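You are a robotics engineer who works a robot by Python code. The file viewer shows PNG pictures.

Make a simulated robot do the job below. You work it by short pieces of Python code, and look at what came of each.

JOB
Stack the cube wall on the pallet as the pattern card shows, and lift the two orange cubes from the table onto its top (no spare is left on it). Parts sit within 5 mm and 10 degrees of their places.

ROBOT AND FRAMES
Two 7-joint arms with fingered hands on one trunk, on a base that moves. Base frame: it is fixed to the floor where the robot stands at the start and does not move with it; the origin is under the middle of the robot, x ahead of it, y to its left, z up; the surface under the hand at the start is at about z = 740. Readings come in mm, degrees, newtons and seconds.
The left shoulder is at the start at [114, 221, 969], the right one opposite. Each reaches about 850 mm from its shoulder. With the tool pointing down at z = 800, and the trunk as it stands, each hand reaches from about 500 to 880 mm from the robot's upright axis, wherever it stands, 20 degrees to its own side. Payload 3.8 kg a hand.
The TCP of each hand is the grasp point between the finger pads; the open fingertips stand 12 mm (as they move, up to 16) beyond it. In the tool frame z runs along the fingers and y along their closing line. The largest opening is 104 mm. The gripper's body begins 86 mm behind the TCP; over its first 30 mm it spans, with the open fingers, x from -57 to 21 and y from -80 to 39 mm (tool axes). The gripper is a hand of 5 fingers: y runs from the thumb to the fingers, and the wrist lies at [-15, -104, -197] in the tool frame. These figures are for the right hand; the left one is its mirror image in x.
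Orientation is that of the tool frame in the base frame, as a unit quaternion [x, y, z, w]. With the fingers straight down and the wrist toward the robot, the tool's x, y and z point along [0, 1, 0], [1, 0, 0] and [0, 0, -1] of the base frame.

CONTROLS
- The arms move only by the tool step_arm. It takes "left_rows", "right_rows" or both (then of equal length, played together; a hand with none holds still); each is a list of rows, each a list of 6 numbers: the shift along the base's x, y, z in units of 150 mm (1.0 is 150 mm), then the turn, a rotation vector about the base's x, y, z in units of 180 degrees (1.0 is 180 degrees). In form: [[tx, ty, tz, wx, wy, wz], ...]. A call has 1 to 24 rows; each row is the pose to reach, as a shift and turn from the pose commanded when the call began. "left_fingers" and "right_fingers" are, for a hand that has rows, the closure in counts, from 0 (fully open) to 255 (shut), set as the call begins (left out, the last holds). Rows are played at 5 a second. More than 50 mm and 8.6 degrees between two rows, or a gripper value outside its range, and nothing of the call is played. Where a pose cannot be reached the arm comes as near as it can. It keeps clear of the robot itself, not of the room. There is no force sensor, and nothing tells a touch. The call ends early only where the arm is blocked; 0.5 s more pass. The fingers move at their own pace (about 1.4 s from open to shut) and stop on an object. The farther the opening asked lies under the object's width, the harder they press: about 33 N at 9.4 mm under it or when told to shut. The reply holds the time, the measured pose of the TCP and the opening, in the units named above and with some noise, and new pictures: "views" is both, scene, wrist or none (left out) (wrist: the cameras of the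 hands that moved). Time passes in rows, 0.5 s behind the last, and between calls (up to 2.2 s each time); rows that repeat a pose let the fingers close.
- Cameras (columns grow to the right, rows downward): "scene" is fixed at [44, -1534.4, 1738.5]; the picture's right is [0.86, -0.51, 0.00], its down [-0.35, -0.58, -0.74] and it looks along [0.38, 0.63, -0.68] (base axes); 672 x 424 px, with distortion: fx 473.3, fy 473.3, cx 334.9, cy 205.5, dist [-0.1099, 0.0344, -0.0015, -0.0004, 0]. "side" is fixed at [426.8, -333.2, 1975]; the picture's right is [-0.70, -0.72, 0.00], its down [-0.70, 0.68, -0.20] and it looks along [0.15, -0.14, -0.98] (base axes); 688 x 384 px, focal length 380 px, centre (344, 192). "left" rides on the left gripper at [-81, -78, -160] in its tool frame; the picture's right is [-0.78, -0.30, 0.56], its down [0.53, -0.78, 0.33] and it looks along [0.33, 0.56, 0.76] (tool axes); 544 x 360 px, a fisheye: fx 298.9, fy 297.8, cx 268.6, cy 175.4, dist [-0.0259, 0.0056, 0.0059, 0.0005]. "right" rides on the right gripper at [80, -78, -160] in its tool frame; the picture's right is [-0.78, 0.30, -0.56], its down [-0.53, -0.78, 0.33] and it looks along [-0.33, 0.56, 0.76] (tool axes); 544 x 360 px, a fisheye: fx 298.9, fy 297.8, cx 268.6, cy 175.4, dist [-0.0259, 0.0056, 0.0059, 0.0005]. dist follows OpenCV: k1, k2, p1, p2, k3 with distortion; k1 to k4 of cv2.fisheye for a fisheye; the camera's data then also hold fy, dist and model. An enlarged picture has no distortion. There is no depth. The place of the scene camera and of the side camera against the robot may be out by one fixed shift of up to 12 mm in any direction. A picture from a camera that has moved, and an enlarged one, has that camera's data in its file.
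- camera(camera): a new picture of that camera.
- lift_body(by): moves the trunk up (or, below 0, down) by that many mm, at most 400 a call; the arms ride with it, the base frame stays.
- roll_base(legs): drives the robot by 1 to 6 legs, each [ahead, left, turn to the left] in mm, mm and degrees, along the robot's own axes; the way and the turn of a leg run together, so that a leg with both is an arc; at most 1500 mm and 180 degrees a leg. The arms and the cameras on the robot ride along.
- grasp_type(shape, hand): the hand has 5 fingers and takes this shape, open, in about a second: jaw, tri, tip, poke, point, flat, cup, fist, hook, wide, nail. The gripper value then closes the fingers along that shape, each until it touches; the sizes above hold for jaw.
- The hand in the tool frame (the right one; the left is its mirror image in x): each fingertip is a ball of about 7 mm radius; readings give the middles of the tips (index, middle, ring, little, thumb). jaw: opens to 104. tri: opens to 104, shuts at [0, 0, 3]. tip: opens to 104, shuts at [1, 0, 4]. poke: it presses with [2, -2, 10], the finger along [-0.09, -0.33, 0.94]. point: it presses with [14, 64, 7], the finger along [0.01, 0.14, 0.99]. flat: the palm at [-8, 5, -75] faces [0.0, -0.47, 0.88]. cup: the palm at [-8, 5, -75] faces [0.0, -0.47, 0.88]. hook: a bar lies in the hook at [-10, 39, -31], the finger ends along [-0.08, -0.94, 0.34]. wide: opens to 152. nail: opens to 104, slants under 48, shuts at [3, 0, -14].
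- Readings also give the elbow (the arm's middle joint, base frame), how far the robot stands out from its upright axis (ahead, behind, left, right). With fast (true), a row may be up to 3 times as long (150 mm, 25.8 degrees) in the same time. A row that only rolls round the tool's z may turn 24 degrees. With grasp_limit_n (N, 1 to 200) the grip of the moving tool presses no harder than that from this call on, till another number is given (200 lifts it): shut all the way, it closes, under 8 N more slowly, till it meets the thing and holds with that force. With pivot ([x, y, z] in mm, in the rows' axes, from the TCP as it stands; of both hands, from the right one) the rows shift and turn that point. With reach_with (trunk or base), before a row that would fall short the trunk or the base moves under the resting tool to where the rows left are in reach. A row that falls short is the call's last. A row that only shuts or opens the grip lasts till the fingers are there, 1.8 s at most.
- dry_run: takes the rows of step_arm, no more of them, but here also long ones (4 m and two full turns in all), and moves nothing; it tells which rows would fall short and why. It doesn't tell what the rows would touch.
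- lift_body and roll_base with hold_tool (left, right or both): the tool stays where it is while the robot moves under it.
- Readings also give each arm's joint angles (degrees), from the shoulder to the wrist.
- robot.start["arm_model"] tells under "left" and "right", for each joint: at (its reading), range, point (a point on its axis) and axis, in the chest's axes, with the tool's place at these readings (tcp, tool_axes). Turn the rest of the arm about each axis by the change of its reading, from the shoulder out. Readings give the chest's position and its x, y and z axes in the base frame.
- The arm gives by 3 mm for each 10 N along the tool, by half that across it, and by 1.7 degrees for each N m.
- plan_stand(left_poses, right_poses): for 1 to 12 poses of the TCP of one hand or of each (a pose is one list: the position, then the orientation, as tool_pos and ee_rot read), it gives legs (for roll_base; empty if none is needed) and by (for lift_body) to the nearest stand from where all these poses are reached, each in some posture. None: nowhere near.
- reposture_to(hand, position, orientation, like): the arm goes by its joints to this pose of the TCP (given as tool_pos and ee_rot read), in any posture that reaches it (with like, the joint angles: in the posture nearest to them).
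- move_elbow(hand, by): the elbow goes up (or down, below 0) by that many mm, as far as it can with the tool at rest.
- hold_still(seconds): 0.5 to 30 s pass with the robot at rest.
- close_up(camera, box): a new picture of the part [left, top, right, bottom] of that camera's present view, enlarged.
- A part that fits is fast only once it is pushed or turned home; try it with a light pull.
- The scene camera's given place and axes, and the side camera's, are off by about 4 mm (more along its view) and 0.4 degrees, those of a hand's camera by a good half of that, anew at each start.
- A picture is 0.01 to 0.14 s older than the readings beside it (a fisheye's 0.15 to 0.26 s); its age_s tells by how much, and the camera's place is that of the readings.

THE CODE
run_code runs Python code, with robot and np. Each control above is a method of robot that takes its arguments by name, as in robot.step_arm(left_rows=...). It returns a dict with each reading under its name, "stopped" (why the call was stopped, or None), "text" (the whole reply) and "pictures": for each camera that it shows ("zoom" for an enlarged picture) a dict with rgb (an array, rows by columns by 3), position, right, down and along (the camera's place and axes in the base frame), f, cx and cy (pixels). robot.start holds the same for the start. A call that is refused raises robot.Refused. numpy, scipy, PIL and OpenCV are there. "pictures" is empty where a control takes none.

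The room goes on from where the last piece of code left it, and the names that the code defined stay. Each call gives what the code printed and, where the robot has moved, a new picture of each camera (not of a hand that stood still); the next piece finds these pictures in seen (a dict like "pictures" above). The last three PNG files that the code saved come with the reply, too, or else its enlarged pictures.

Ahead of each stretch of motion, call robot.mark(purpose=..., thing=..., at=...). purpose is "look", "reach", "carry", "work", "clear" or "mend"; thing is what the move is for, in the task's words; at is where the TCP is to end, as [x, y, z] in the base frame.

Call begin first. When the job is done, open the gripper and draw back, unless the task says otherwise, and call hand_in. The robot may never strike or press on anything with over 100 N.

Request:
begin()

```text
The code runs in /workdir/runs/start0.
clock: 0.0
left_tool_pos: [487.1, -97.5, 1060.9]
left_ee_rot: [0.707, 0.707, 0.0, -0.001]
left_finger_gap: 103.7
left_shape: jaw
left_fingertips: [[-5.8, 57.7, 3.0], [11.2, 58.7, 4.3], [28.3, 60.1, 0.4], [43.1, 57.6, -18.7], [1.2, -57.9, 1.6]]
left_joint angles: [133.9, 1.2, -61.9, 84.7, 71.0, -115.2, 75.5]
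left_elbow: [378.6, 198.7, 1093.8]
right_tool_pos: [361.6, -474.4, 998.3]
right_ee_rot: [0.707, 0.707, 0.0, 0.001]
right_finger_gap: 103.4
right_shape: jaw
right_fingertips: [[5.8, 58.5, 3.6], [-11.4, 58.7, 3.8], [-28.5, 58.7, 1.4], [-43.1, 57.4, -19.2], [0.4, -59.0, 1.2]]
right_joint angles: [82.8, 136.4, -37.5, 116.1, 127.3, -70.0, -5.7]
right_elbow: [-48.1, -435.7, 1087.8]
trunk travel left (down, up): [-75.0, 381.0]
robot x, y, heading: [1.6, -0.4, -0.1]
stands out: [563.0, 316.0, 295.0, 538.0]
chest position: [76.5, -0.3, 983.9]
chest axes: [[0.9295, 0.0001, -0.3689], [0.0, 1.0, 0.0001], [0.3689, -0.0001, 0.9295]]
at 0 s; pictures: scene, right, left, side
```

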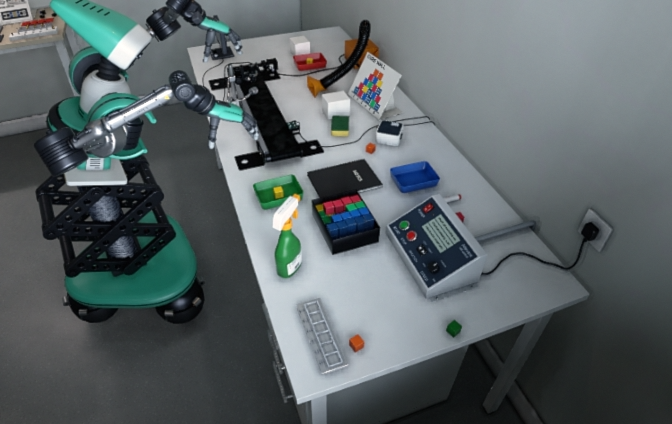

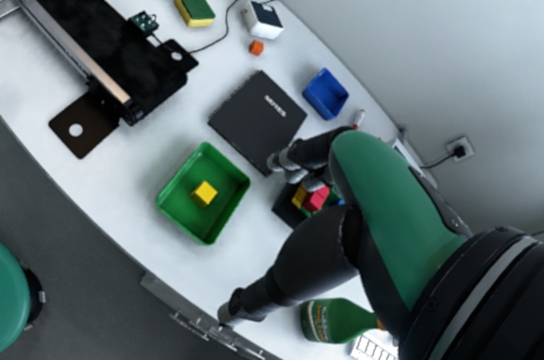

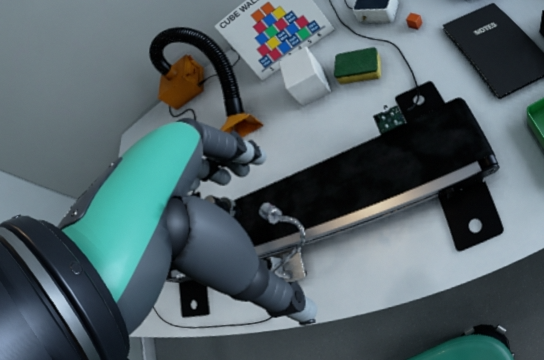

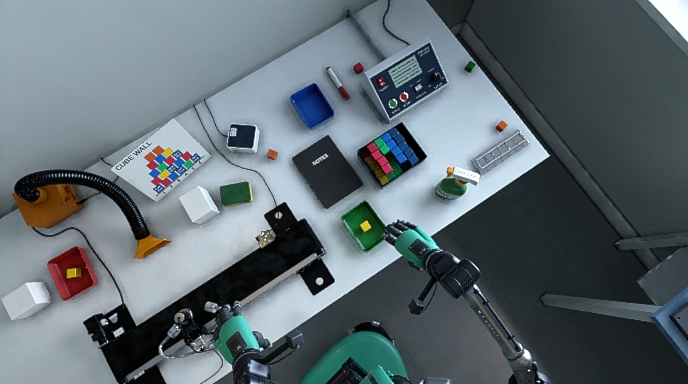

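```python
from PIL import Image
import cv2, json
print(robot.start.keys())
for k,v in robot.start['pictures'].items():
    print(k,{a:(b if a!='rgb' else b.shape) for a,b in v.items()})
def save(p,name,scale=1):
    im=Image.fromarray(p['rgb'] if isinstance(p,dict) else p)
    if scale!=1: im=im.resize((int(im.width*scale),int(im.height*scale)),Image.LANCZOS)
    im.save(name)
r=robot.close_up(camera='side',box=[105,110,220,205]); save(r['pictures']['zoom'],'a.png'); print(r['text']); print({a:(b if a!='rgb' else b.shape) for a,b in r['pictures']['zoom'].items()})
r=robot.close_up(camera='side',box=[345,110,440,195]); save(r['pictures']['zoom'],'b.png')
r=robot.close_up(camera='side',box=[455,105,550,190]); save(r['pictures']['zoom'],'c.png')
print(robot.start['arm_model'])
```

```text
dict_keys(['stopped', 'text', 'clock', 'left_tool_pos', 'left_ee_rot', 'left_finger_gap', 'left_shape', 'left_fingertips', 'left_joint angles', 'left_elbow', 'right_tool_pos', 'right_ee_rot', 'right_finger_gap', 'right_shape', 'right_fingertips', 'right_joint angles', 'right_elbow', 'trunk travel left (down, up)', 'robot x, y, heading', 'stands out', 'chest position', 'chest axes', 'pictures', 'arm_model'])
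scene {'position': array([   44. , -1534.4,  1738.5]), 'right': array([ 0.8587, -0.5126,  0.    ]), 'down': array([-0.3475, -0.5822, -0.7351]), 'along': array([ 0.3768,  0.6312, -0.678 ]), 'f': 473.3, 'cx': 334.9, 'cy': 205.5, 'fy': 473.3, 'dist': array([-0.1099,  0.0344, -0.0015, -0.0004,  0.    ]), 'model': 'radial', 'age_s': 0.041, 'rgb': (424, 672, 3)}
right {'position': array([ 281.2, -395.1, 1158.8]), 'right': array([ 0.2951, -0.7765,  0.5567]), 'down': array([-0.7767, -0.5343, -0.3334]), 'along': array([ 0.5564, -0.334 , -0.7608]), 'f': 298.9, 'cx': 268.6, 'cy': 175.4, 'fy': 297.8, 'dist': array([-0.0259,  0.0056,  0.0059,  0.0005]), 'model': 'fisheye', 'age_s': 0.221, 'rgb': (360, 544, 3)}
left {'position': array([ 409.1, -178.5, 1222.4]), 'right': array([-0.2965, -0.7767, -0.5558]), 'down': array([-0.7766,  0.5348, -0.3331]), 'along': array([ 0.5559,  0.3327, -0.7617]), 'f': 298.9, 'cx': 268.6, 'cy': 175.4, 'fy': 297.8, 'dist': array([-0.0259,  0.0056,  0.0059,  0.0005]), 'model': 'fisheye', 'age_s': 0.187, 'rgb': (360, 544, 3)}
side {'position': array([ 426.8, -333.2, 1975. ]), 'right': array([-0.6957, -0.7183,  0.    ]), 'down': array([-0.7032,  0.6811, -0.2041]), 'along': array([ 0.1466, -0.142 , -0.9789]), 'f': 380.4, 'cx': 344.0, 'cy': 192.0, 'age_s': 0.023, 'rgb': (384, 688, 3)}
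4.04 times; it has an f, cx and cy of its own
{'position': array([ 426.8, -333.2, 1975. ]), 'right': array([-0.6957, -0.7183,  0.    ]), 'down': array([-0.7032,  0.6811, -0.2041]), 'along': array([ 0.1466, -0.142 , -0.9789]), 'f': 1537.5, 'cx': 1077.6, 'cy': 331.5, 'age_s': 0.023, 'rgb': (384, 688, 3)}
{'left': {'at': [133.9, 1.23, -61.93, 84.72, 71.02, -115.17, 75.53], 'range': [[-66.0, 170.0], [-23.0, 147.0], [-147.0, 147.0], [2.0, 144.0], [-164.0, 164.0], [-115.0, 115.0], [-172.0, 172.0]], 'point': [[39.7, 152.2, 0.2], [39.7, 221.2, 0.1], [102.8, 223.1, 60.9], [240.7, 201.4, 213.0], [237.1, 112.5, 276.0], [182.4, -83.0, 368.5], [229.3, -83.0, 339.8]], 'axis': [[0.0, -1.0, 0.0001], [-0.6936, 0.0001, 0.7204], [-0.7202, -0.0215, -0.6934], [0.6192, -0.4706, -0.6286], [0.2452, 0.8764, -0.4145], [-0.5039, -0.25, -0.8267], [-0.8539, -0.0001, 0.5205]], 'slides': [False, False, False, False, False, False, False], 'tcp': [352.2, -98.0, 223.6], 'tool_axes': [[-0.0002, 1.0, 0.0], [0.9296, 0.0002, 0.3687], [0.3687, 0.0, -0.9296]]}, 'right': {'at': [82.83, 136.44, -37.48, 116.05, 127.25, -70.02, -5.71], 'range': [[-66.0, 170.0], [-23.0, 147.0], [-147.0, 147.0], [2.0, 144.0], [-164.0, 164.0], [-115.0, 115.0], [-172.0, 172.0]], 'point': [[39.6, -152.0, 0.2], [39.6, -221.0, 0.2], [-23.4, -281.3, 8.1], [-155.1, -435.2, 48.3], [-85.9, -469.1, 125.4], [87.7, -489.9, 263.9], [134.7, -489.9, 235.3]], 'axis': [[0.0, -1.0, 0.0001], [-0.1246, -0.0001, -0.9922], [-0.7191, -0.689, 0.0904], [-0.4667, 0.5752, 0.6718], [0.7784, -0.0934, 0.6208], [-0.0517, -0.995, -0.085], [0.854, 0.0001, -0.5203]], 'slides': [False, False, False, False, False, False, False], 'tcp': [257.6, -474.9, 119.1], 'tool_axes': [[-0.0001, 1.0, 0.0001], [0.9295, 0.0001, 0.3689], [0.3689, 0.0001, -0.9295]]}}
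at 0 s; pictures: a.png, b.png, c.png
```

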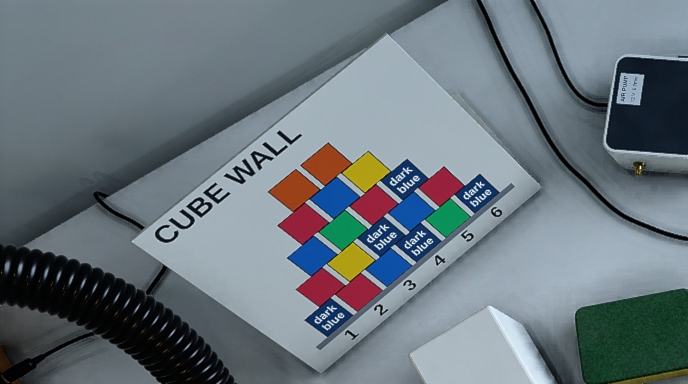

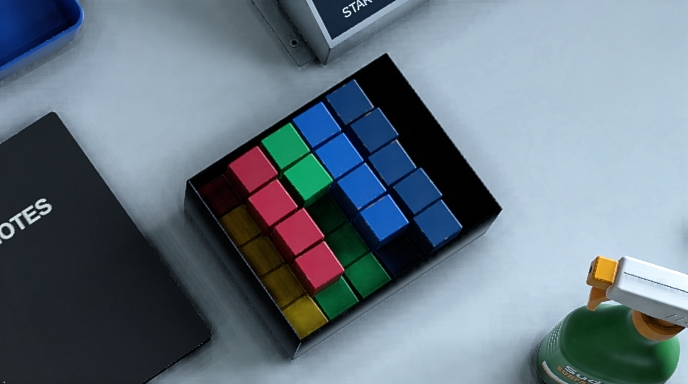

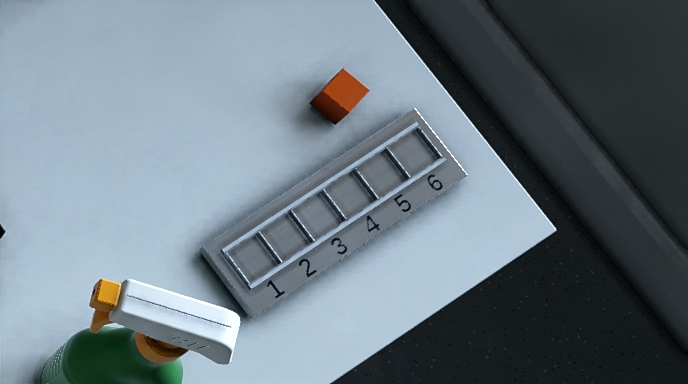

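```python
r=robot.close_up(camera='side',box=[135,135,215,200]); save(r['pictures']['zoom'],'a.png',1.5)
r=robot.close_up(camera='scene',box=[335,45,415,125]); save(r['pictures']['zoom'],'b.png',1.5)
r=robot.close_up(camera='scene',box=[295,180,395,260]); save(r['pictures']['zoom'],'c.png',1.5)
```

```text
at 0 s; pictures: a.png, b.png, c.png
```

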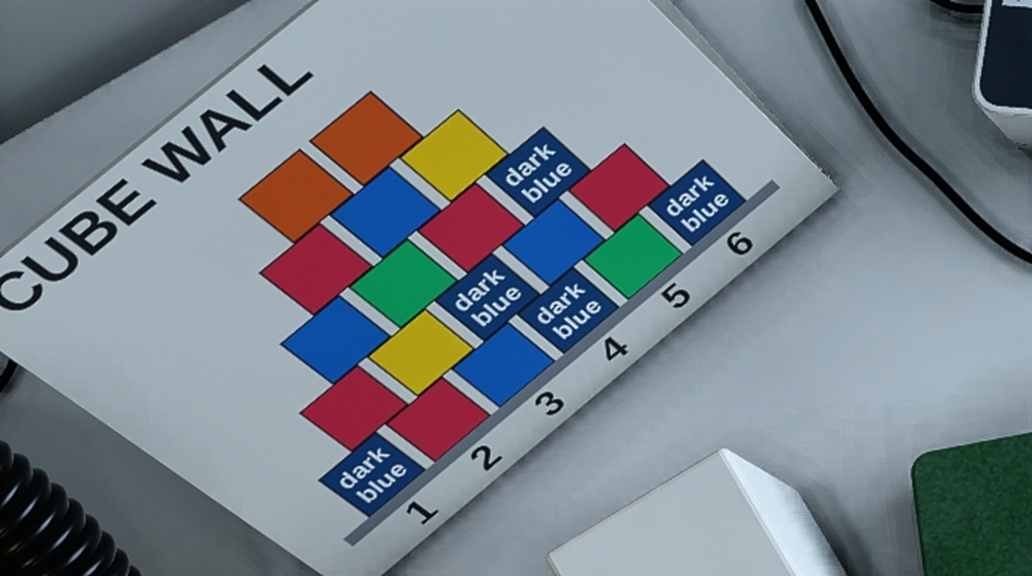

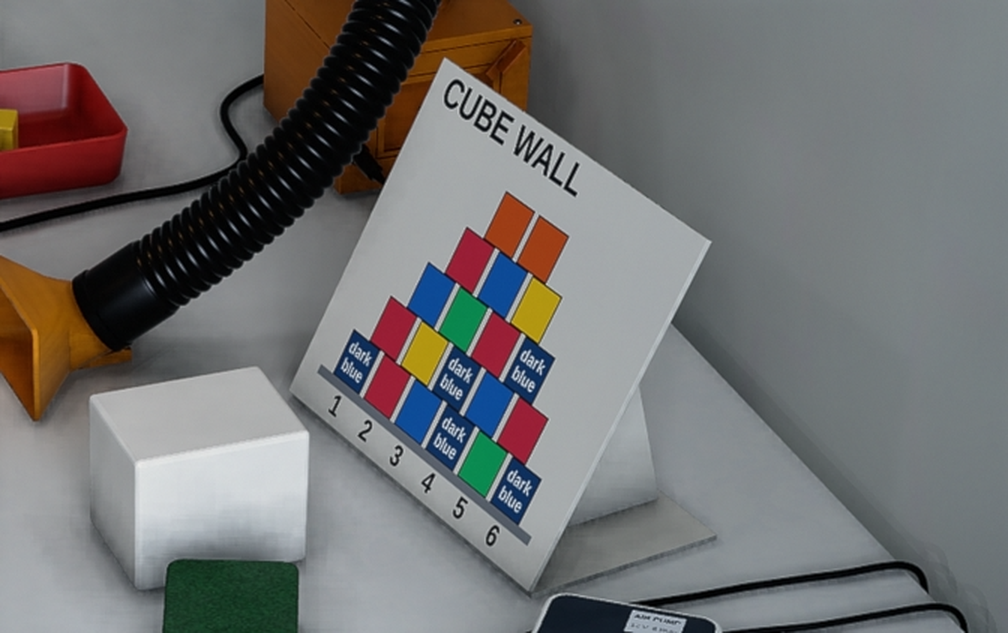

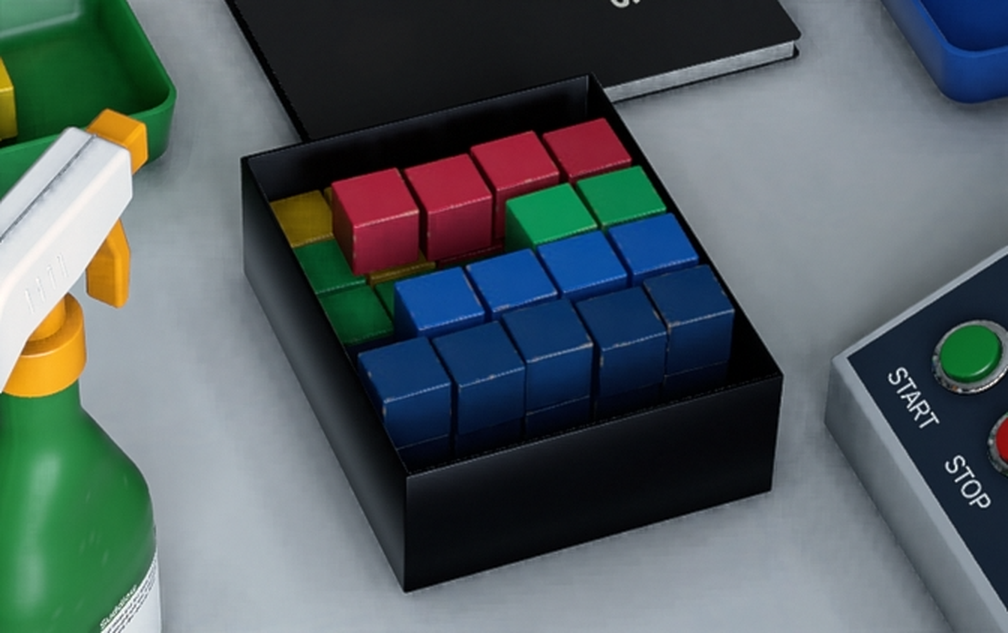

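```python
def zoom(cam,box,name=None,scale=1):
    p=robot.close_up(camera=cam,box=box)['pictures']['zoom']
    if name: save(p,name,scale)
    return p
def ray(p,u,v):
    x=(u-p['cx'])/p['f']; y=(v-p['cy'])/p.get('fy',p['f'])
    m=p.get('model')
    if m=='fisheye':
        pt=cv2.fisheye.undistortPoints(np.array([[[x,y]]],float),np.eye(3),np.array(p['dist'],float)); x,y=pt[0,0]
    elif m=='radial':
        pt=cv2.undistortPoints(np.array([[[x,y]]],float),np.eye(3),np.array(p['dist'],float)); x,y=pt[0,0]
    d=x*np.array(p['right'])+y*np.array(p['down'])+np.array(p['along'])
    return np.array(p['position'],float),d/np.linalg.norm(d)
def onz(p,u,v,z):
    o,d=ray(p,u,v); return o+d*(z-o[2])/d[2]
def proj(p,P):
    P=np.atleast_2d(np.array(P,float))-np.array(p['position'])
    X=np.stack([P@p['right'],P@p['down'],P@p['along']],1)
    x=X[:,0]/X[:,2]; y=X[:,1]/X[:,2]
    m=p.get('model')
    if m=='fisheye':
        r=np.hypot(X[:,0],X[:,1]); th=np.arctan2(r,X[:,2]); k=p['dist']
        td=th*(1+k[0]*th**2+k[1]*th**4+k[2]*th**6+k[3]*th**8); x=X[:,0]/np.maximum(r,1e-9)*td; y=X[:,1]/np.maximum(r,1e-9)*td
    elif m=='radial':
        k=p['dist']; r2=x*x+y*y; s=1+k[0]*r2+k[1]*r2**2+k[4]*r2**3
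        x,y=x*s+2*k[2]*x*y+k[3]*(r2+2*x*x), y*s+k[2]*(r2+2*y*y)+2*k[3]*x*y
    return np.stack([p['cx']+p['f']*x,p['cy']+p.get('fy',p['f'])*y],1)
def tri(*obs):
    A=np.zeros((3,3));b=np.zeros(3);L=[]
    for p,u,v in obs:
        o,d=ray(p,u,v); M=np.eye(3)-np.outer(d,d); A+=M; b+=M@o; L.append((o,M))
    P=np.linalg.solve(A,b)
    return P,[float(np.linalg.norm(M@(P-o))) for o,M in L]
zs=zoom('side',[355,120,430,190],'a.png',2)
zc=zoom('scene',[308,186,384,256],'b.png',2)
for z in (zs,zc): print({a:(b if a!='rgb' else b.shape) for a,b in z.items()})
def gam(p,g=0.45): return (255*(p['rgb']/255.)**g).astype(np.uint8)
save(gam(zs),'c.png',2)
```

```text
{'position': array([ 426.8, -333.2, 1975. ]), 'right': array([-0.6957, -0.7183,  0.    ]), 'down': array([-0.7032,  0.6811, -0.2041]), 'along': array([ 0.1466, -0.142 , -0.9789]), 'f': 2086.7, 'cx': 77.9, 'cy': 395.0, 'age_s': 0.023, 'rgb': (384, 688, 3)}
{'position': array([   44. , -1534.4,  1738.5]), 'right': array([ 0.8587, -0.5126,  0.    ]), 'down': array([-0.3475, -0.5822, -0.7351]), 'along': array([ 0.3768,  0.6312, -0.678 ]), 'f': 2849.7, 'cx': 268.8, 'cy': 117.3, 'age_s': 0.041, 'rgb': (422, 672, 3)}
at 0 s; pictures: a.png, b.png, c.png
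```

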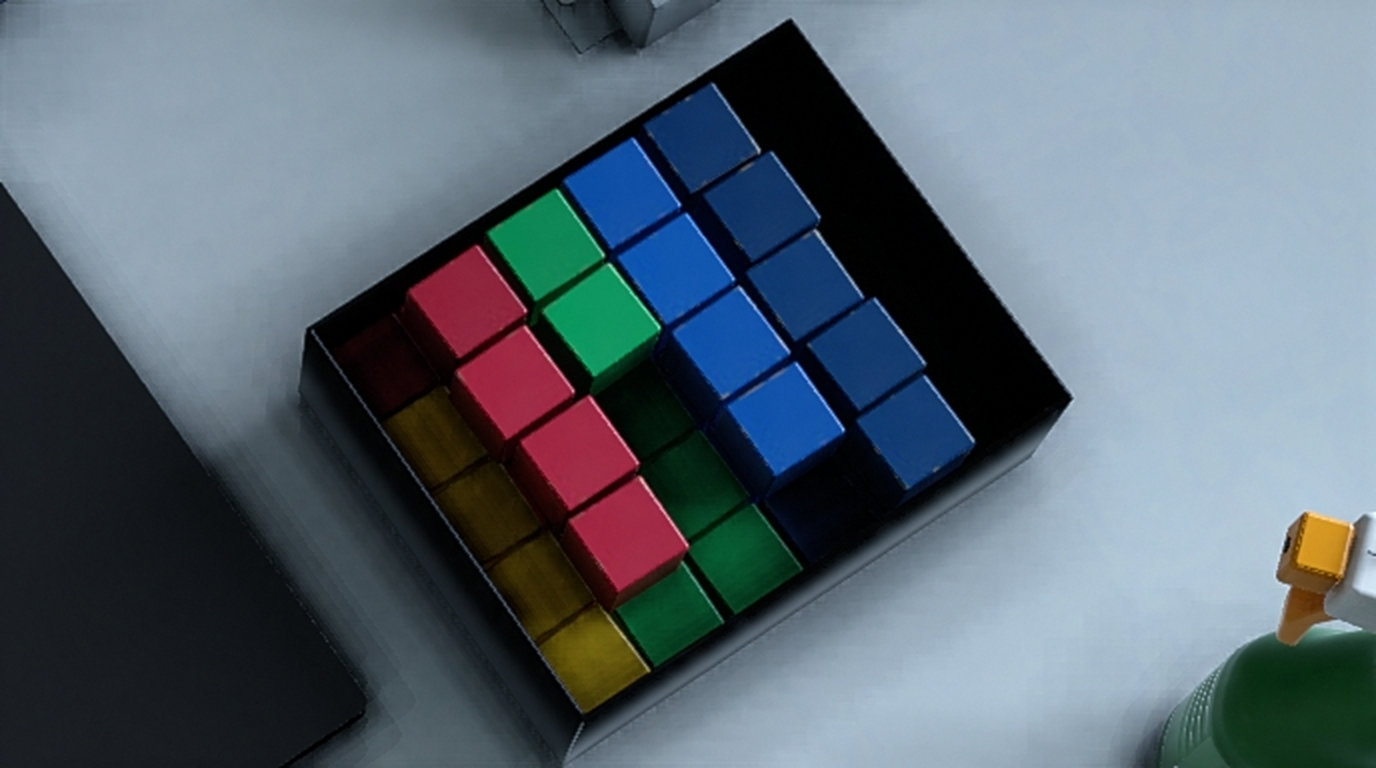

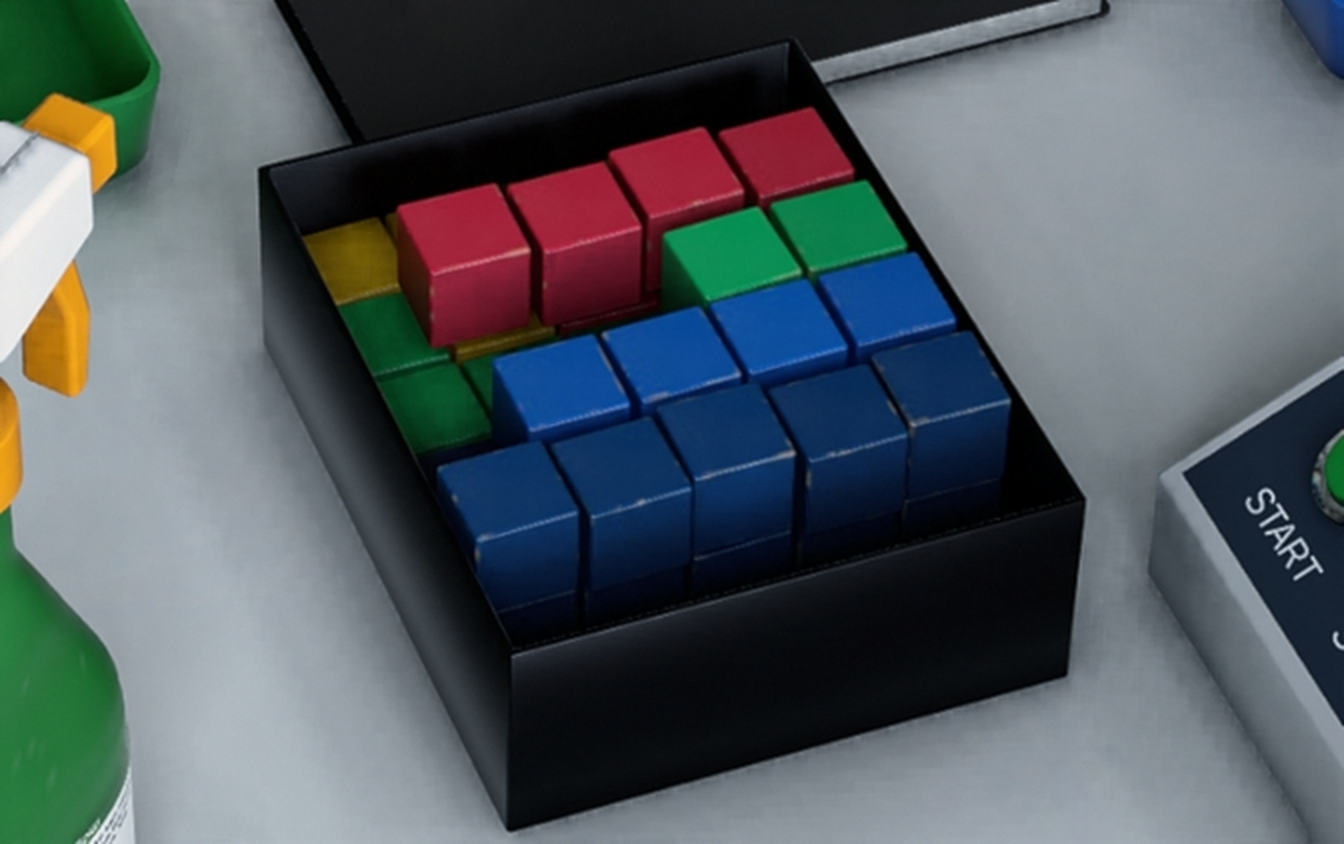

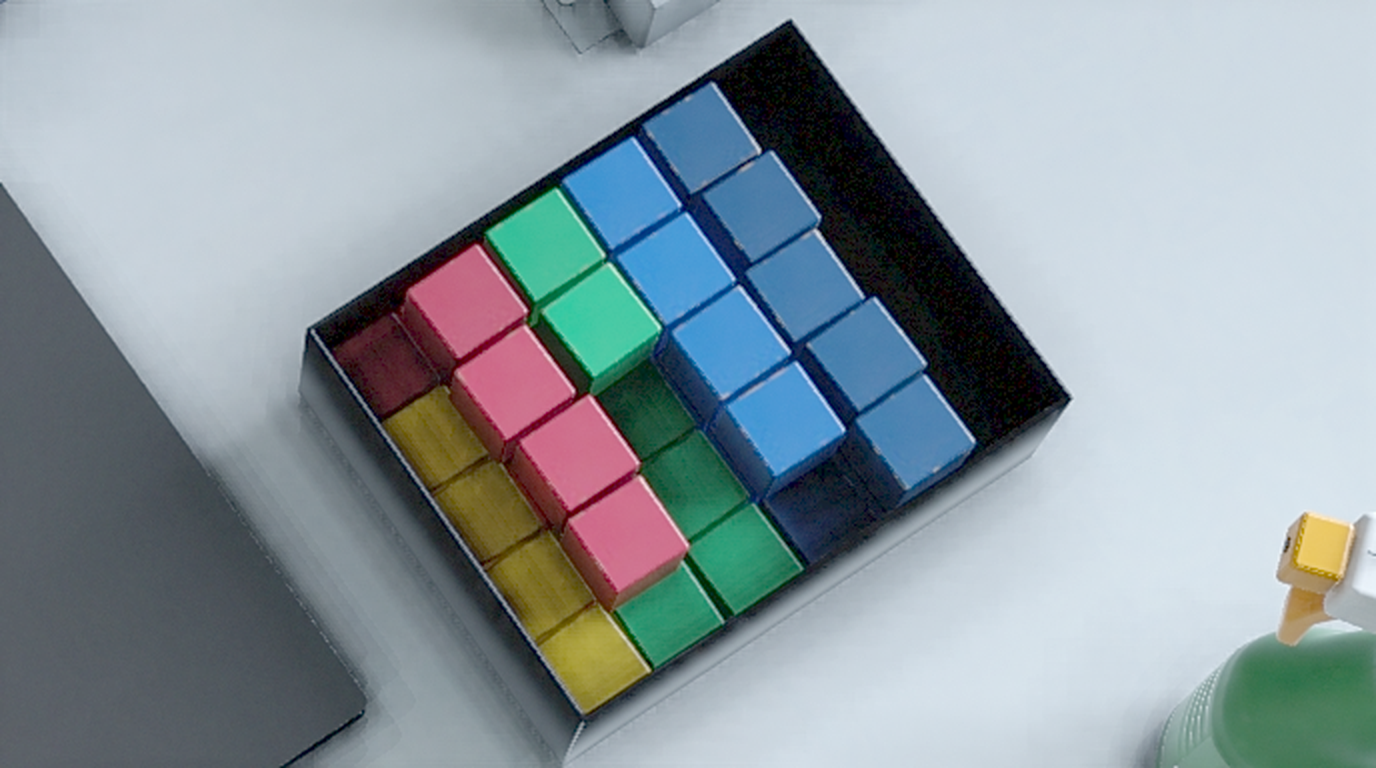

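```python
np.set_printoptions(precision=1,suppress=True)
def T(a,b,s=2,pa=None,pb=None):
    pa=pa or zs; pb=pb or zc
    return tri((pa,(a[0]+.5)/s-.5,(a[1]+.5)/s-.5),(pb,(b[0]+.5)/s-.5,(b[1]+.5)/s-.5))
for n,a,b in [('A',(308,330),(793,39)),('B',(791,19),(1085,497)),('C',(1072,399),(512,654)),('D',(584,718),(260,168)),
 ('Cb',(1033,455),(509,830)),
 ('r4 D',(616,594),(398,205)),('r4 A',(567,520),(497,184)),('r4 B',(640,475),(530,250)),('r4 C',(689,547),(432,273)),
 ('d5 C',(975,442),(477,538)),('d5 B',(927,374),(578,512)),('d5 D',(904,490),(438,467)),('d5 A',(857,420),(543,441)),
 ('d1 B',(712,83),(1010,398)),('d1 C',(760,152),(911,421)),('d1 A',(643,128),(972,331)),
 ('y5 B',(600,603),(398,286)),('g5 C',(724,624),(378,378))]:
    print(n,*T(a,b))
zs2=zoom('side',[462,112,540,180],'a.png',2)
zc2=zoom('scene',[285,290,385,385],'b.png',2)
zs3=zoom('side',[240,120,310,185],'c.png',1)
```

```text
A [ 665.7 -630.   798.6] [6.040840359518814, 6.04084035951912]
B [ 635.  -802.   798.9] [5.491226230950278, 5.49122623095019]
C [ 495.3 -776.7  798.5] [5.242365618856618, 5.242365618856329]
D [ 526.2 -605.1  799.3] [6.439501863354146, 6.439501863354048]
Cb [ 494.6 -777.2  739.8] [5.701693244928675, 5.7016932449286974]
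r4 D [ 546.1 -637.3  802.8] [5.662854945503292, 5.66285494550326]
r4 A [ 571.3 -642.8  802.5] [6.035569863933503, 6.03556986393345]
r4 B [ 566.  -667.6  802.7] [6.087231361327517, 6.0872313613273965]
r4 C [ 541.2 -662.5  802.7] [5.7456654094684065, 5.74566540946828]
d5 C [ 505.3 -745.   802.9] [5.707523344814921, 5.707523344814913]
d5 B [ 529.4 -749.8  803.1] [5.676663811148696, 5.676663811148813]
d5 D [ 509.6 -719.9  802.2] [5.79464165707141, 5.794641657071335]
d5 A [ 534.3 -725.3  802.6] [5.338349285346712, 5.33834928534675]
d1 B [ 636.4 -769.1  802.7] [5.657105817536547, 5.657105817536663]
d1 C [ 611.6 -763.9  803. ] [5.363683934051544, 5.36368393405141]
d1 A [ 641.4 -744.8  801.9] [5.099692256186198, 5.099692256186372]
y5 B [ 547.9 -638.   776.3] [8.127655373617452, 8.127655373617655]
g5 C [ 522.9 -662.   775. ] [2.9953033004015857, 2.9953033004016967]
at 0 s; pictures: a.png, b.png, c.png
```

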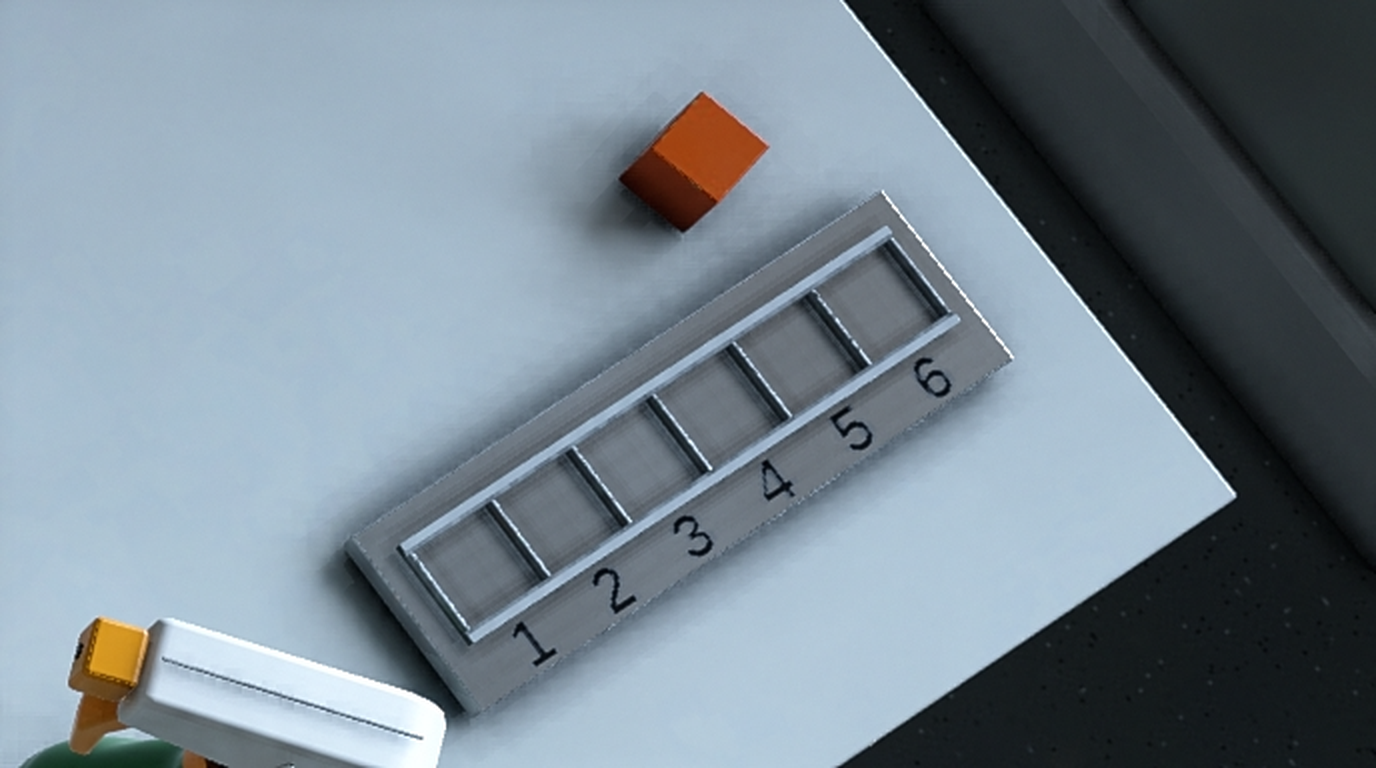

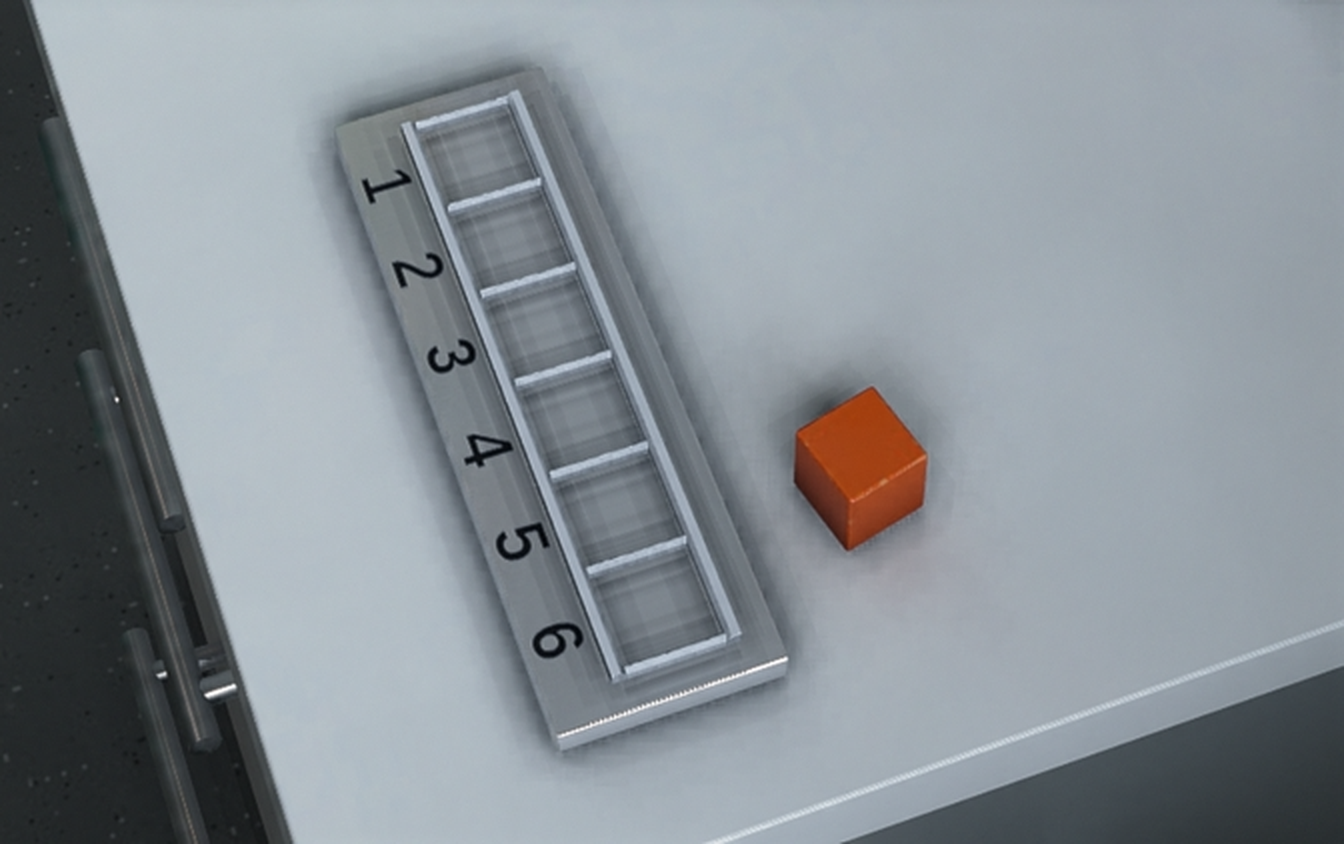

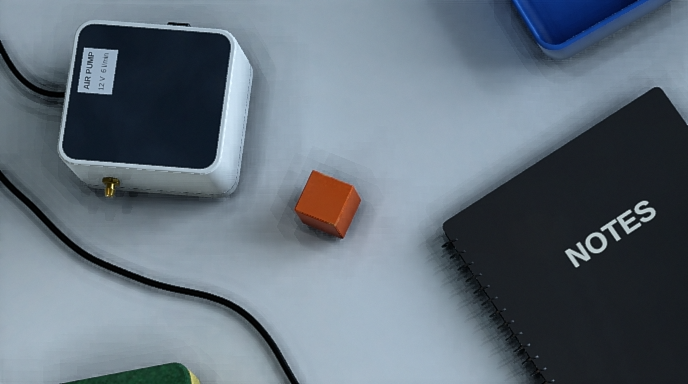

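```python
for n,a,b in [('far6',(882,190),(787,659)),('near6',(1014,357),(559,738)),('near1',(479,706),(336,127)),('far1',(352,540),(541,68)),
 ('rail far6',(890,230),(735,634)),('rail near6',(958,317),(615,679)),('rail near1',(473,640),(407,124)),('rail far1',(402,546),(515,91)),
 ('o1',(703,92),(927,453)),('o2',(769,146),(852,501)),('o3',(717,202),(797,432)),('o4',(651,148),(872,387))]:
    print(n,*T(a,b,2,zs2,zc2))
zh1=zoom('side',[365,200,485,310],'a.png',2)
zh2=zoom('scene',[165,70,275,165],'b.png',2)
zh3=zoom('scene',[255,180,335,290],'c.png',1.5)
```

```text
far6 [  350.6 -1089.6   747.9] [5.090343348339395, 5.09034334833952]
near6 [  288.5 -1078.    747.6] [5.023897106239131, 5.023897106239131]
near1 [ 327.1 -881.2  748.7] [6.171757872232352, 6.171757872232273]
far1 [ 388.1 -892.7  747.9] [5.205503465053282, 5.205503465053144]
rail far6 [  341.1 -1078.7   752.7] [4.934019044577085, 4.934019044576966]
rail near6 [  308.5 -1073.1   751.4] [5.3421883066991285, 5.342188306699181]
rail near1 [ 343.1 -893.3  752.9] [5.0795000479806625, 5.079500047980606]
rail far1 [ 376.3 -899.4  753. ] [5.704218152543692, 5.704218152543686]
o1 [  409.5 -1065.1   763.4] [4.777799906488743, 4.777799906488682]
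o2 [  384.5 -1066.7   762.9] [4.684688872344232, 4.68468887234442]
o3 [  383.3 -1041.9   763.1] [5.087053763041494, 5.087053763041472]
o4 [  408.3 -1040.6   763. ] [5.130291678641664, 5.130291678641536]
at 0 s; pictures: a.png, b.png, c.png
```

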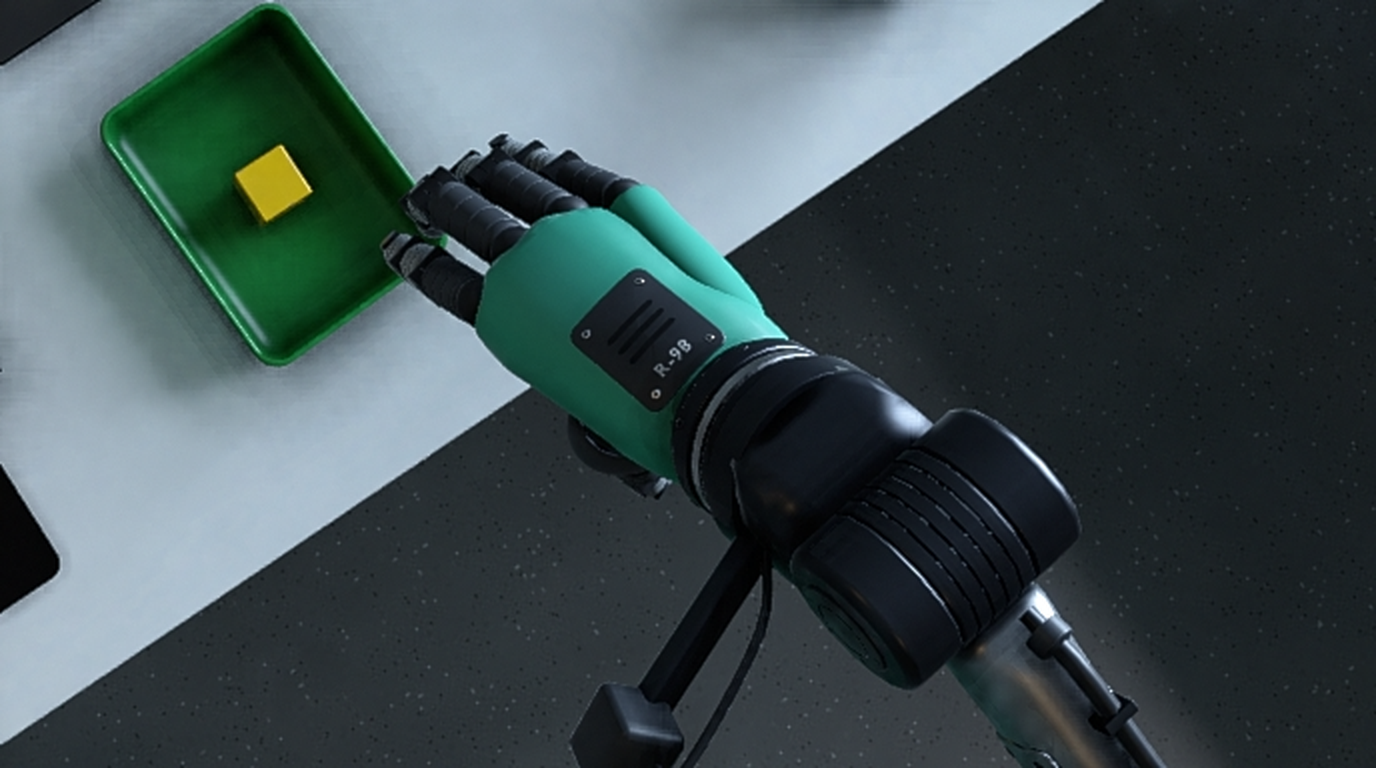

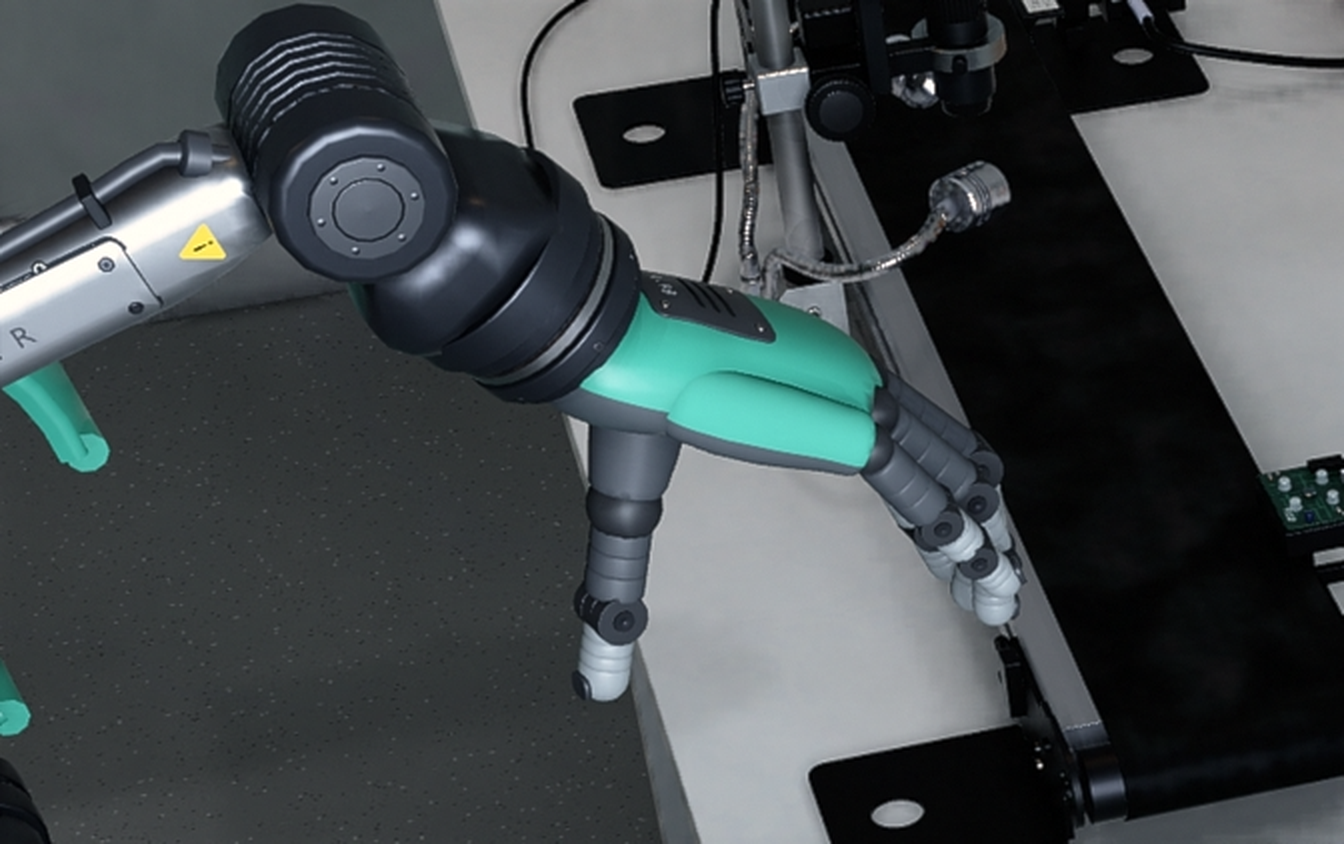

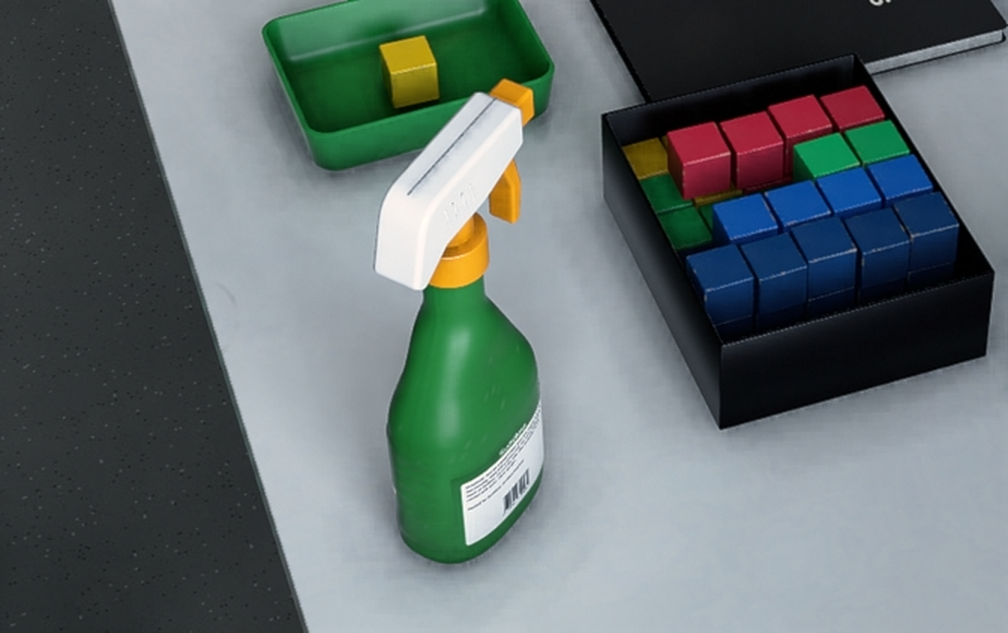

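```python
import time
Z={}
Z['s_red']=zoom('side',[325,45,395,105]); Z['c_red']=zoom('scene',[425,180,495,245])
Z['s_grn']=zoom('side',[435,40,505,100]); Z['c_grn']=zoom('scene',[420,295,490,360])
Z['s_y1']=zoom('side',[330,195,400,255]); Z['c_y1']=zoom('scene',[245,160,315,225])
Z['s_y2']=zoom('side',[40,243,110,303]); Z['c_y2']=zoom('scene',[275,30,345,95])
Z['s_o2']=zoom('side',[240,124,310,184]); Z['c_o2']=zoom('scene',[336,115,406,180])
def mosaic(L,name,nc=2):
    L=[x['rgb'] if isinstance(x,dict) else x for x in L]
    h=max(x.shape[0] for x in L); w=max(x.shape[1] for x in L)
    nr=(len(L)+nc-1)//nc
    M=np.zeros((nr*h,nc*w,3),np.uint8)
    for i,x in enumerate(L): M[i//nc*h:i//nc*h+x.shape[0],i%nc*w:i%nc*w+x.shape[1]]=x
    Image.fromarray(M).save(name)
mosaic([Z[k] for k in ['s_red','c_red','s_grn','c_grn']],'a.png')
mosaic([Z[k] for k in ['s_y1','c_y1','s_y2','c_y2']],'b.png')
mosaic([Z['s_o2'],Z['c_o2'],zoom('side',[500,190,688,384]),zoom('scene',[0,0,300,424])],'c.png')
```

```text
at 0 s; pictures: a.png, b.png, c.png
```

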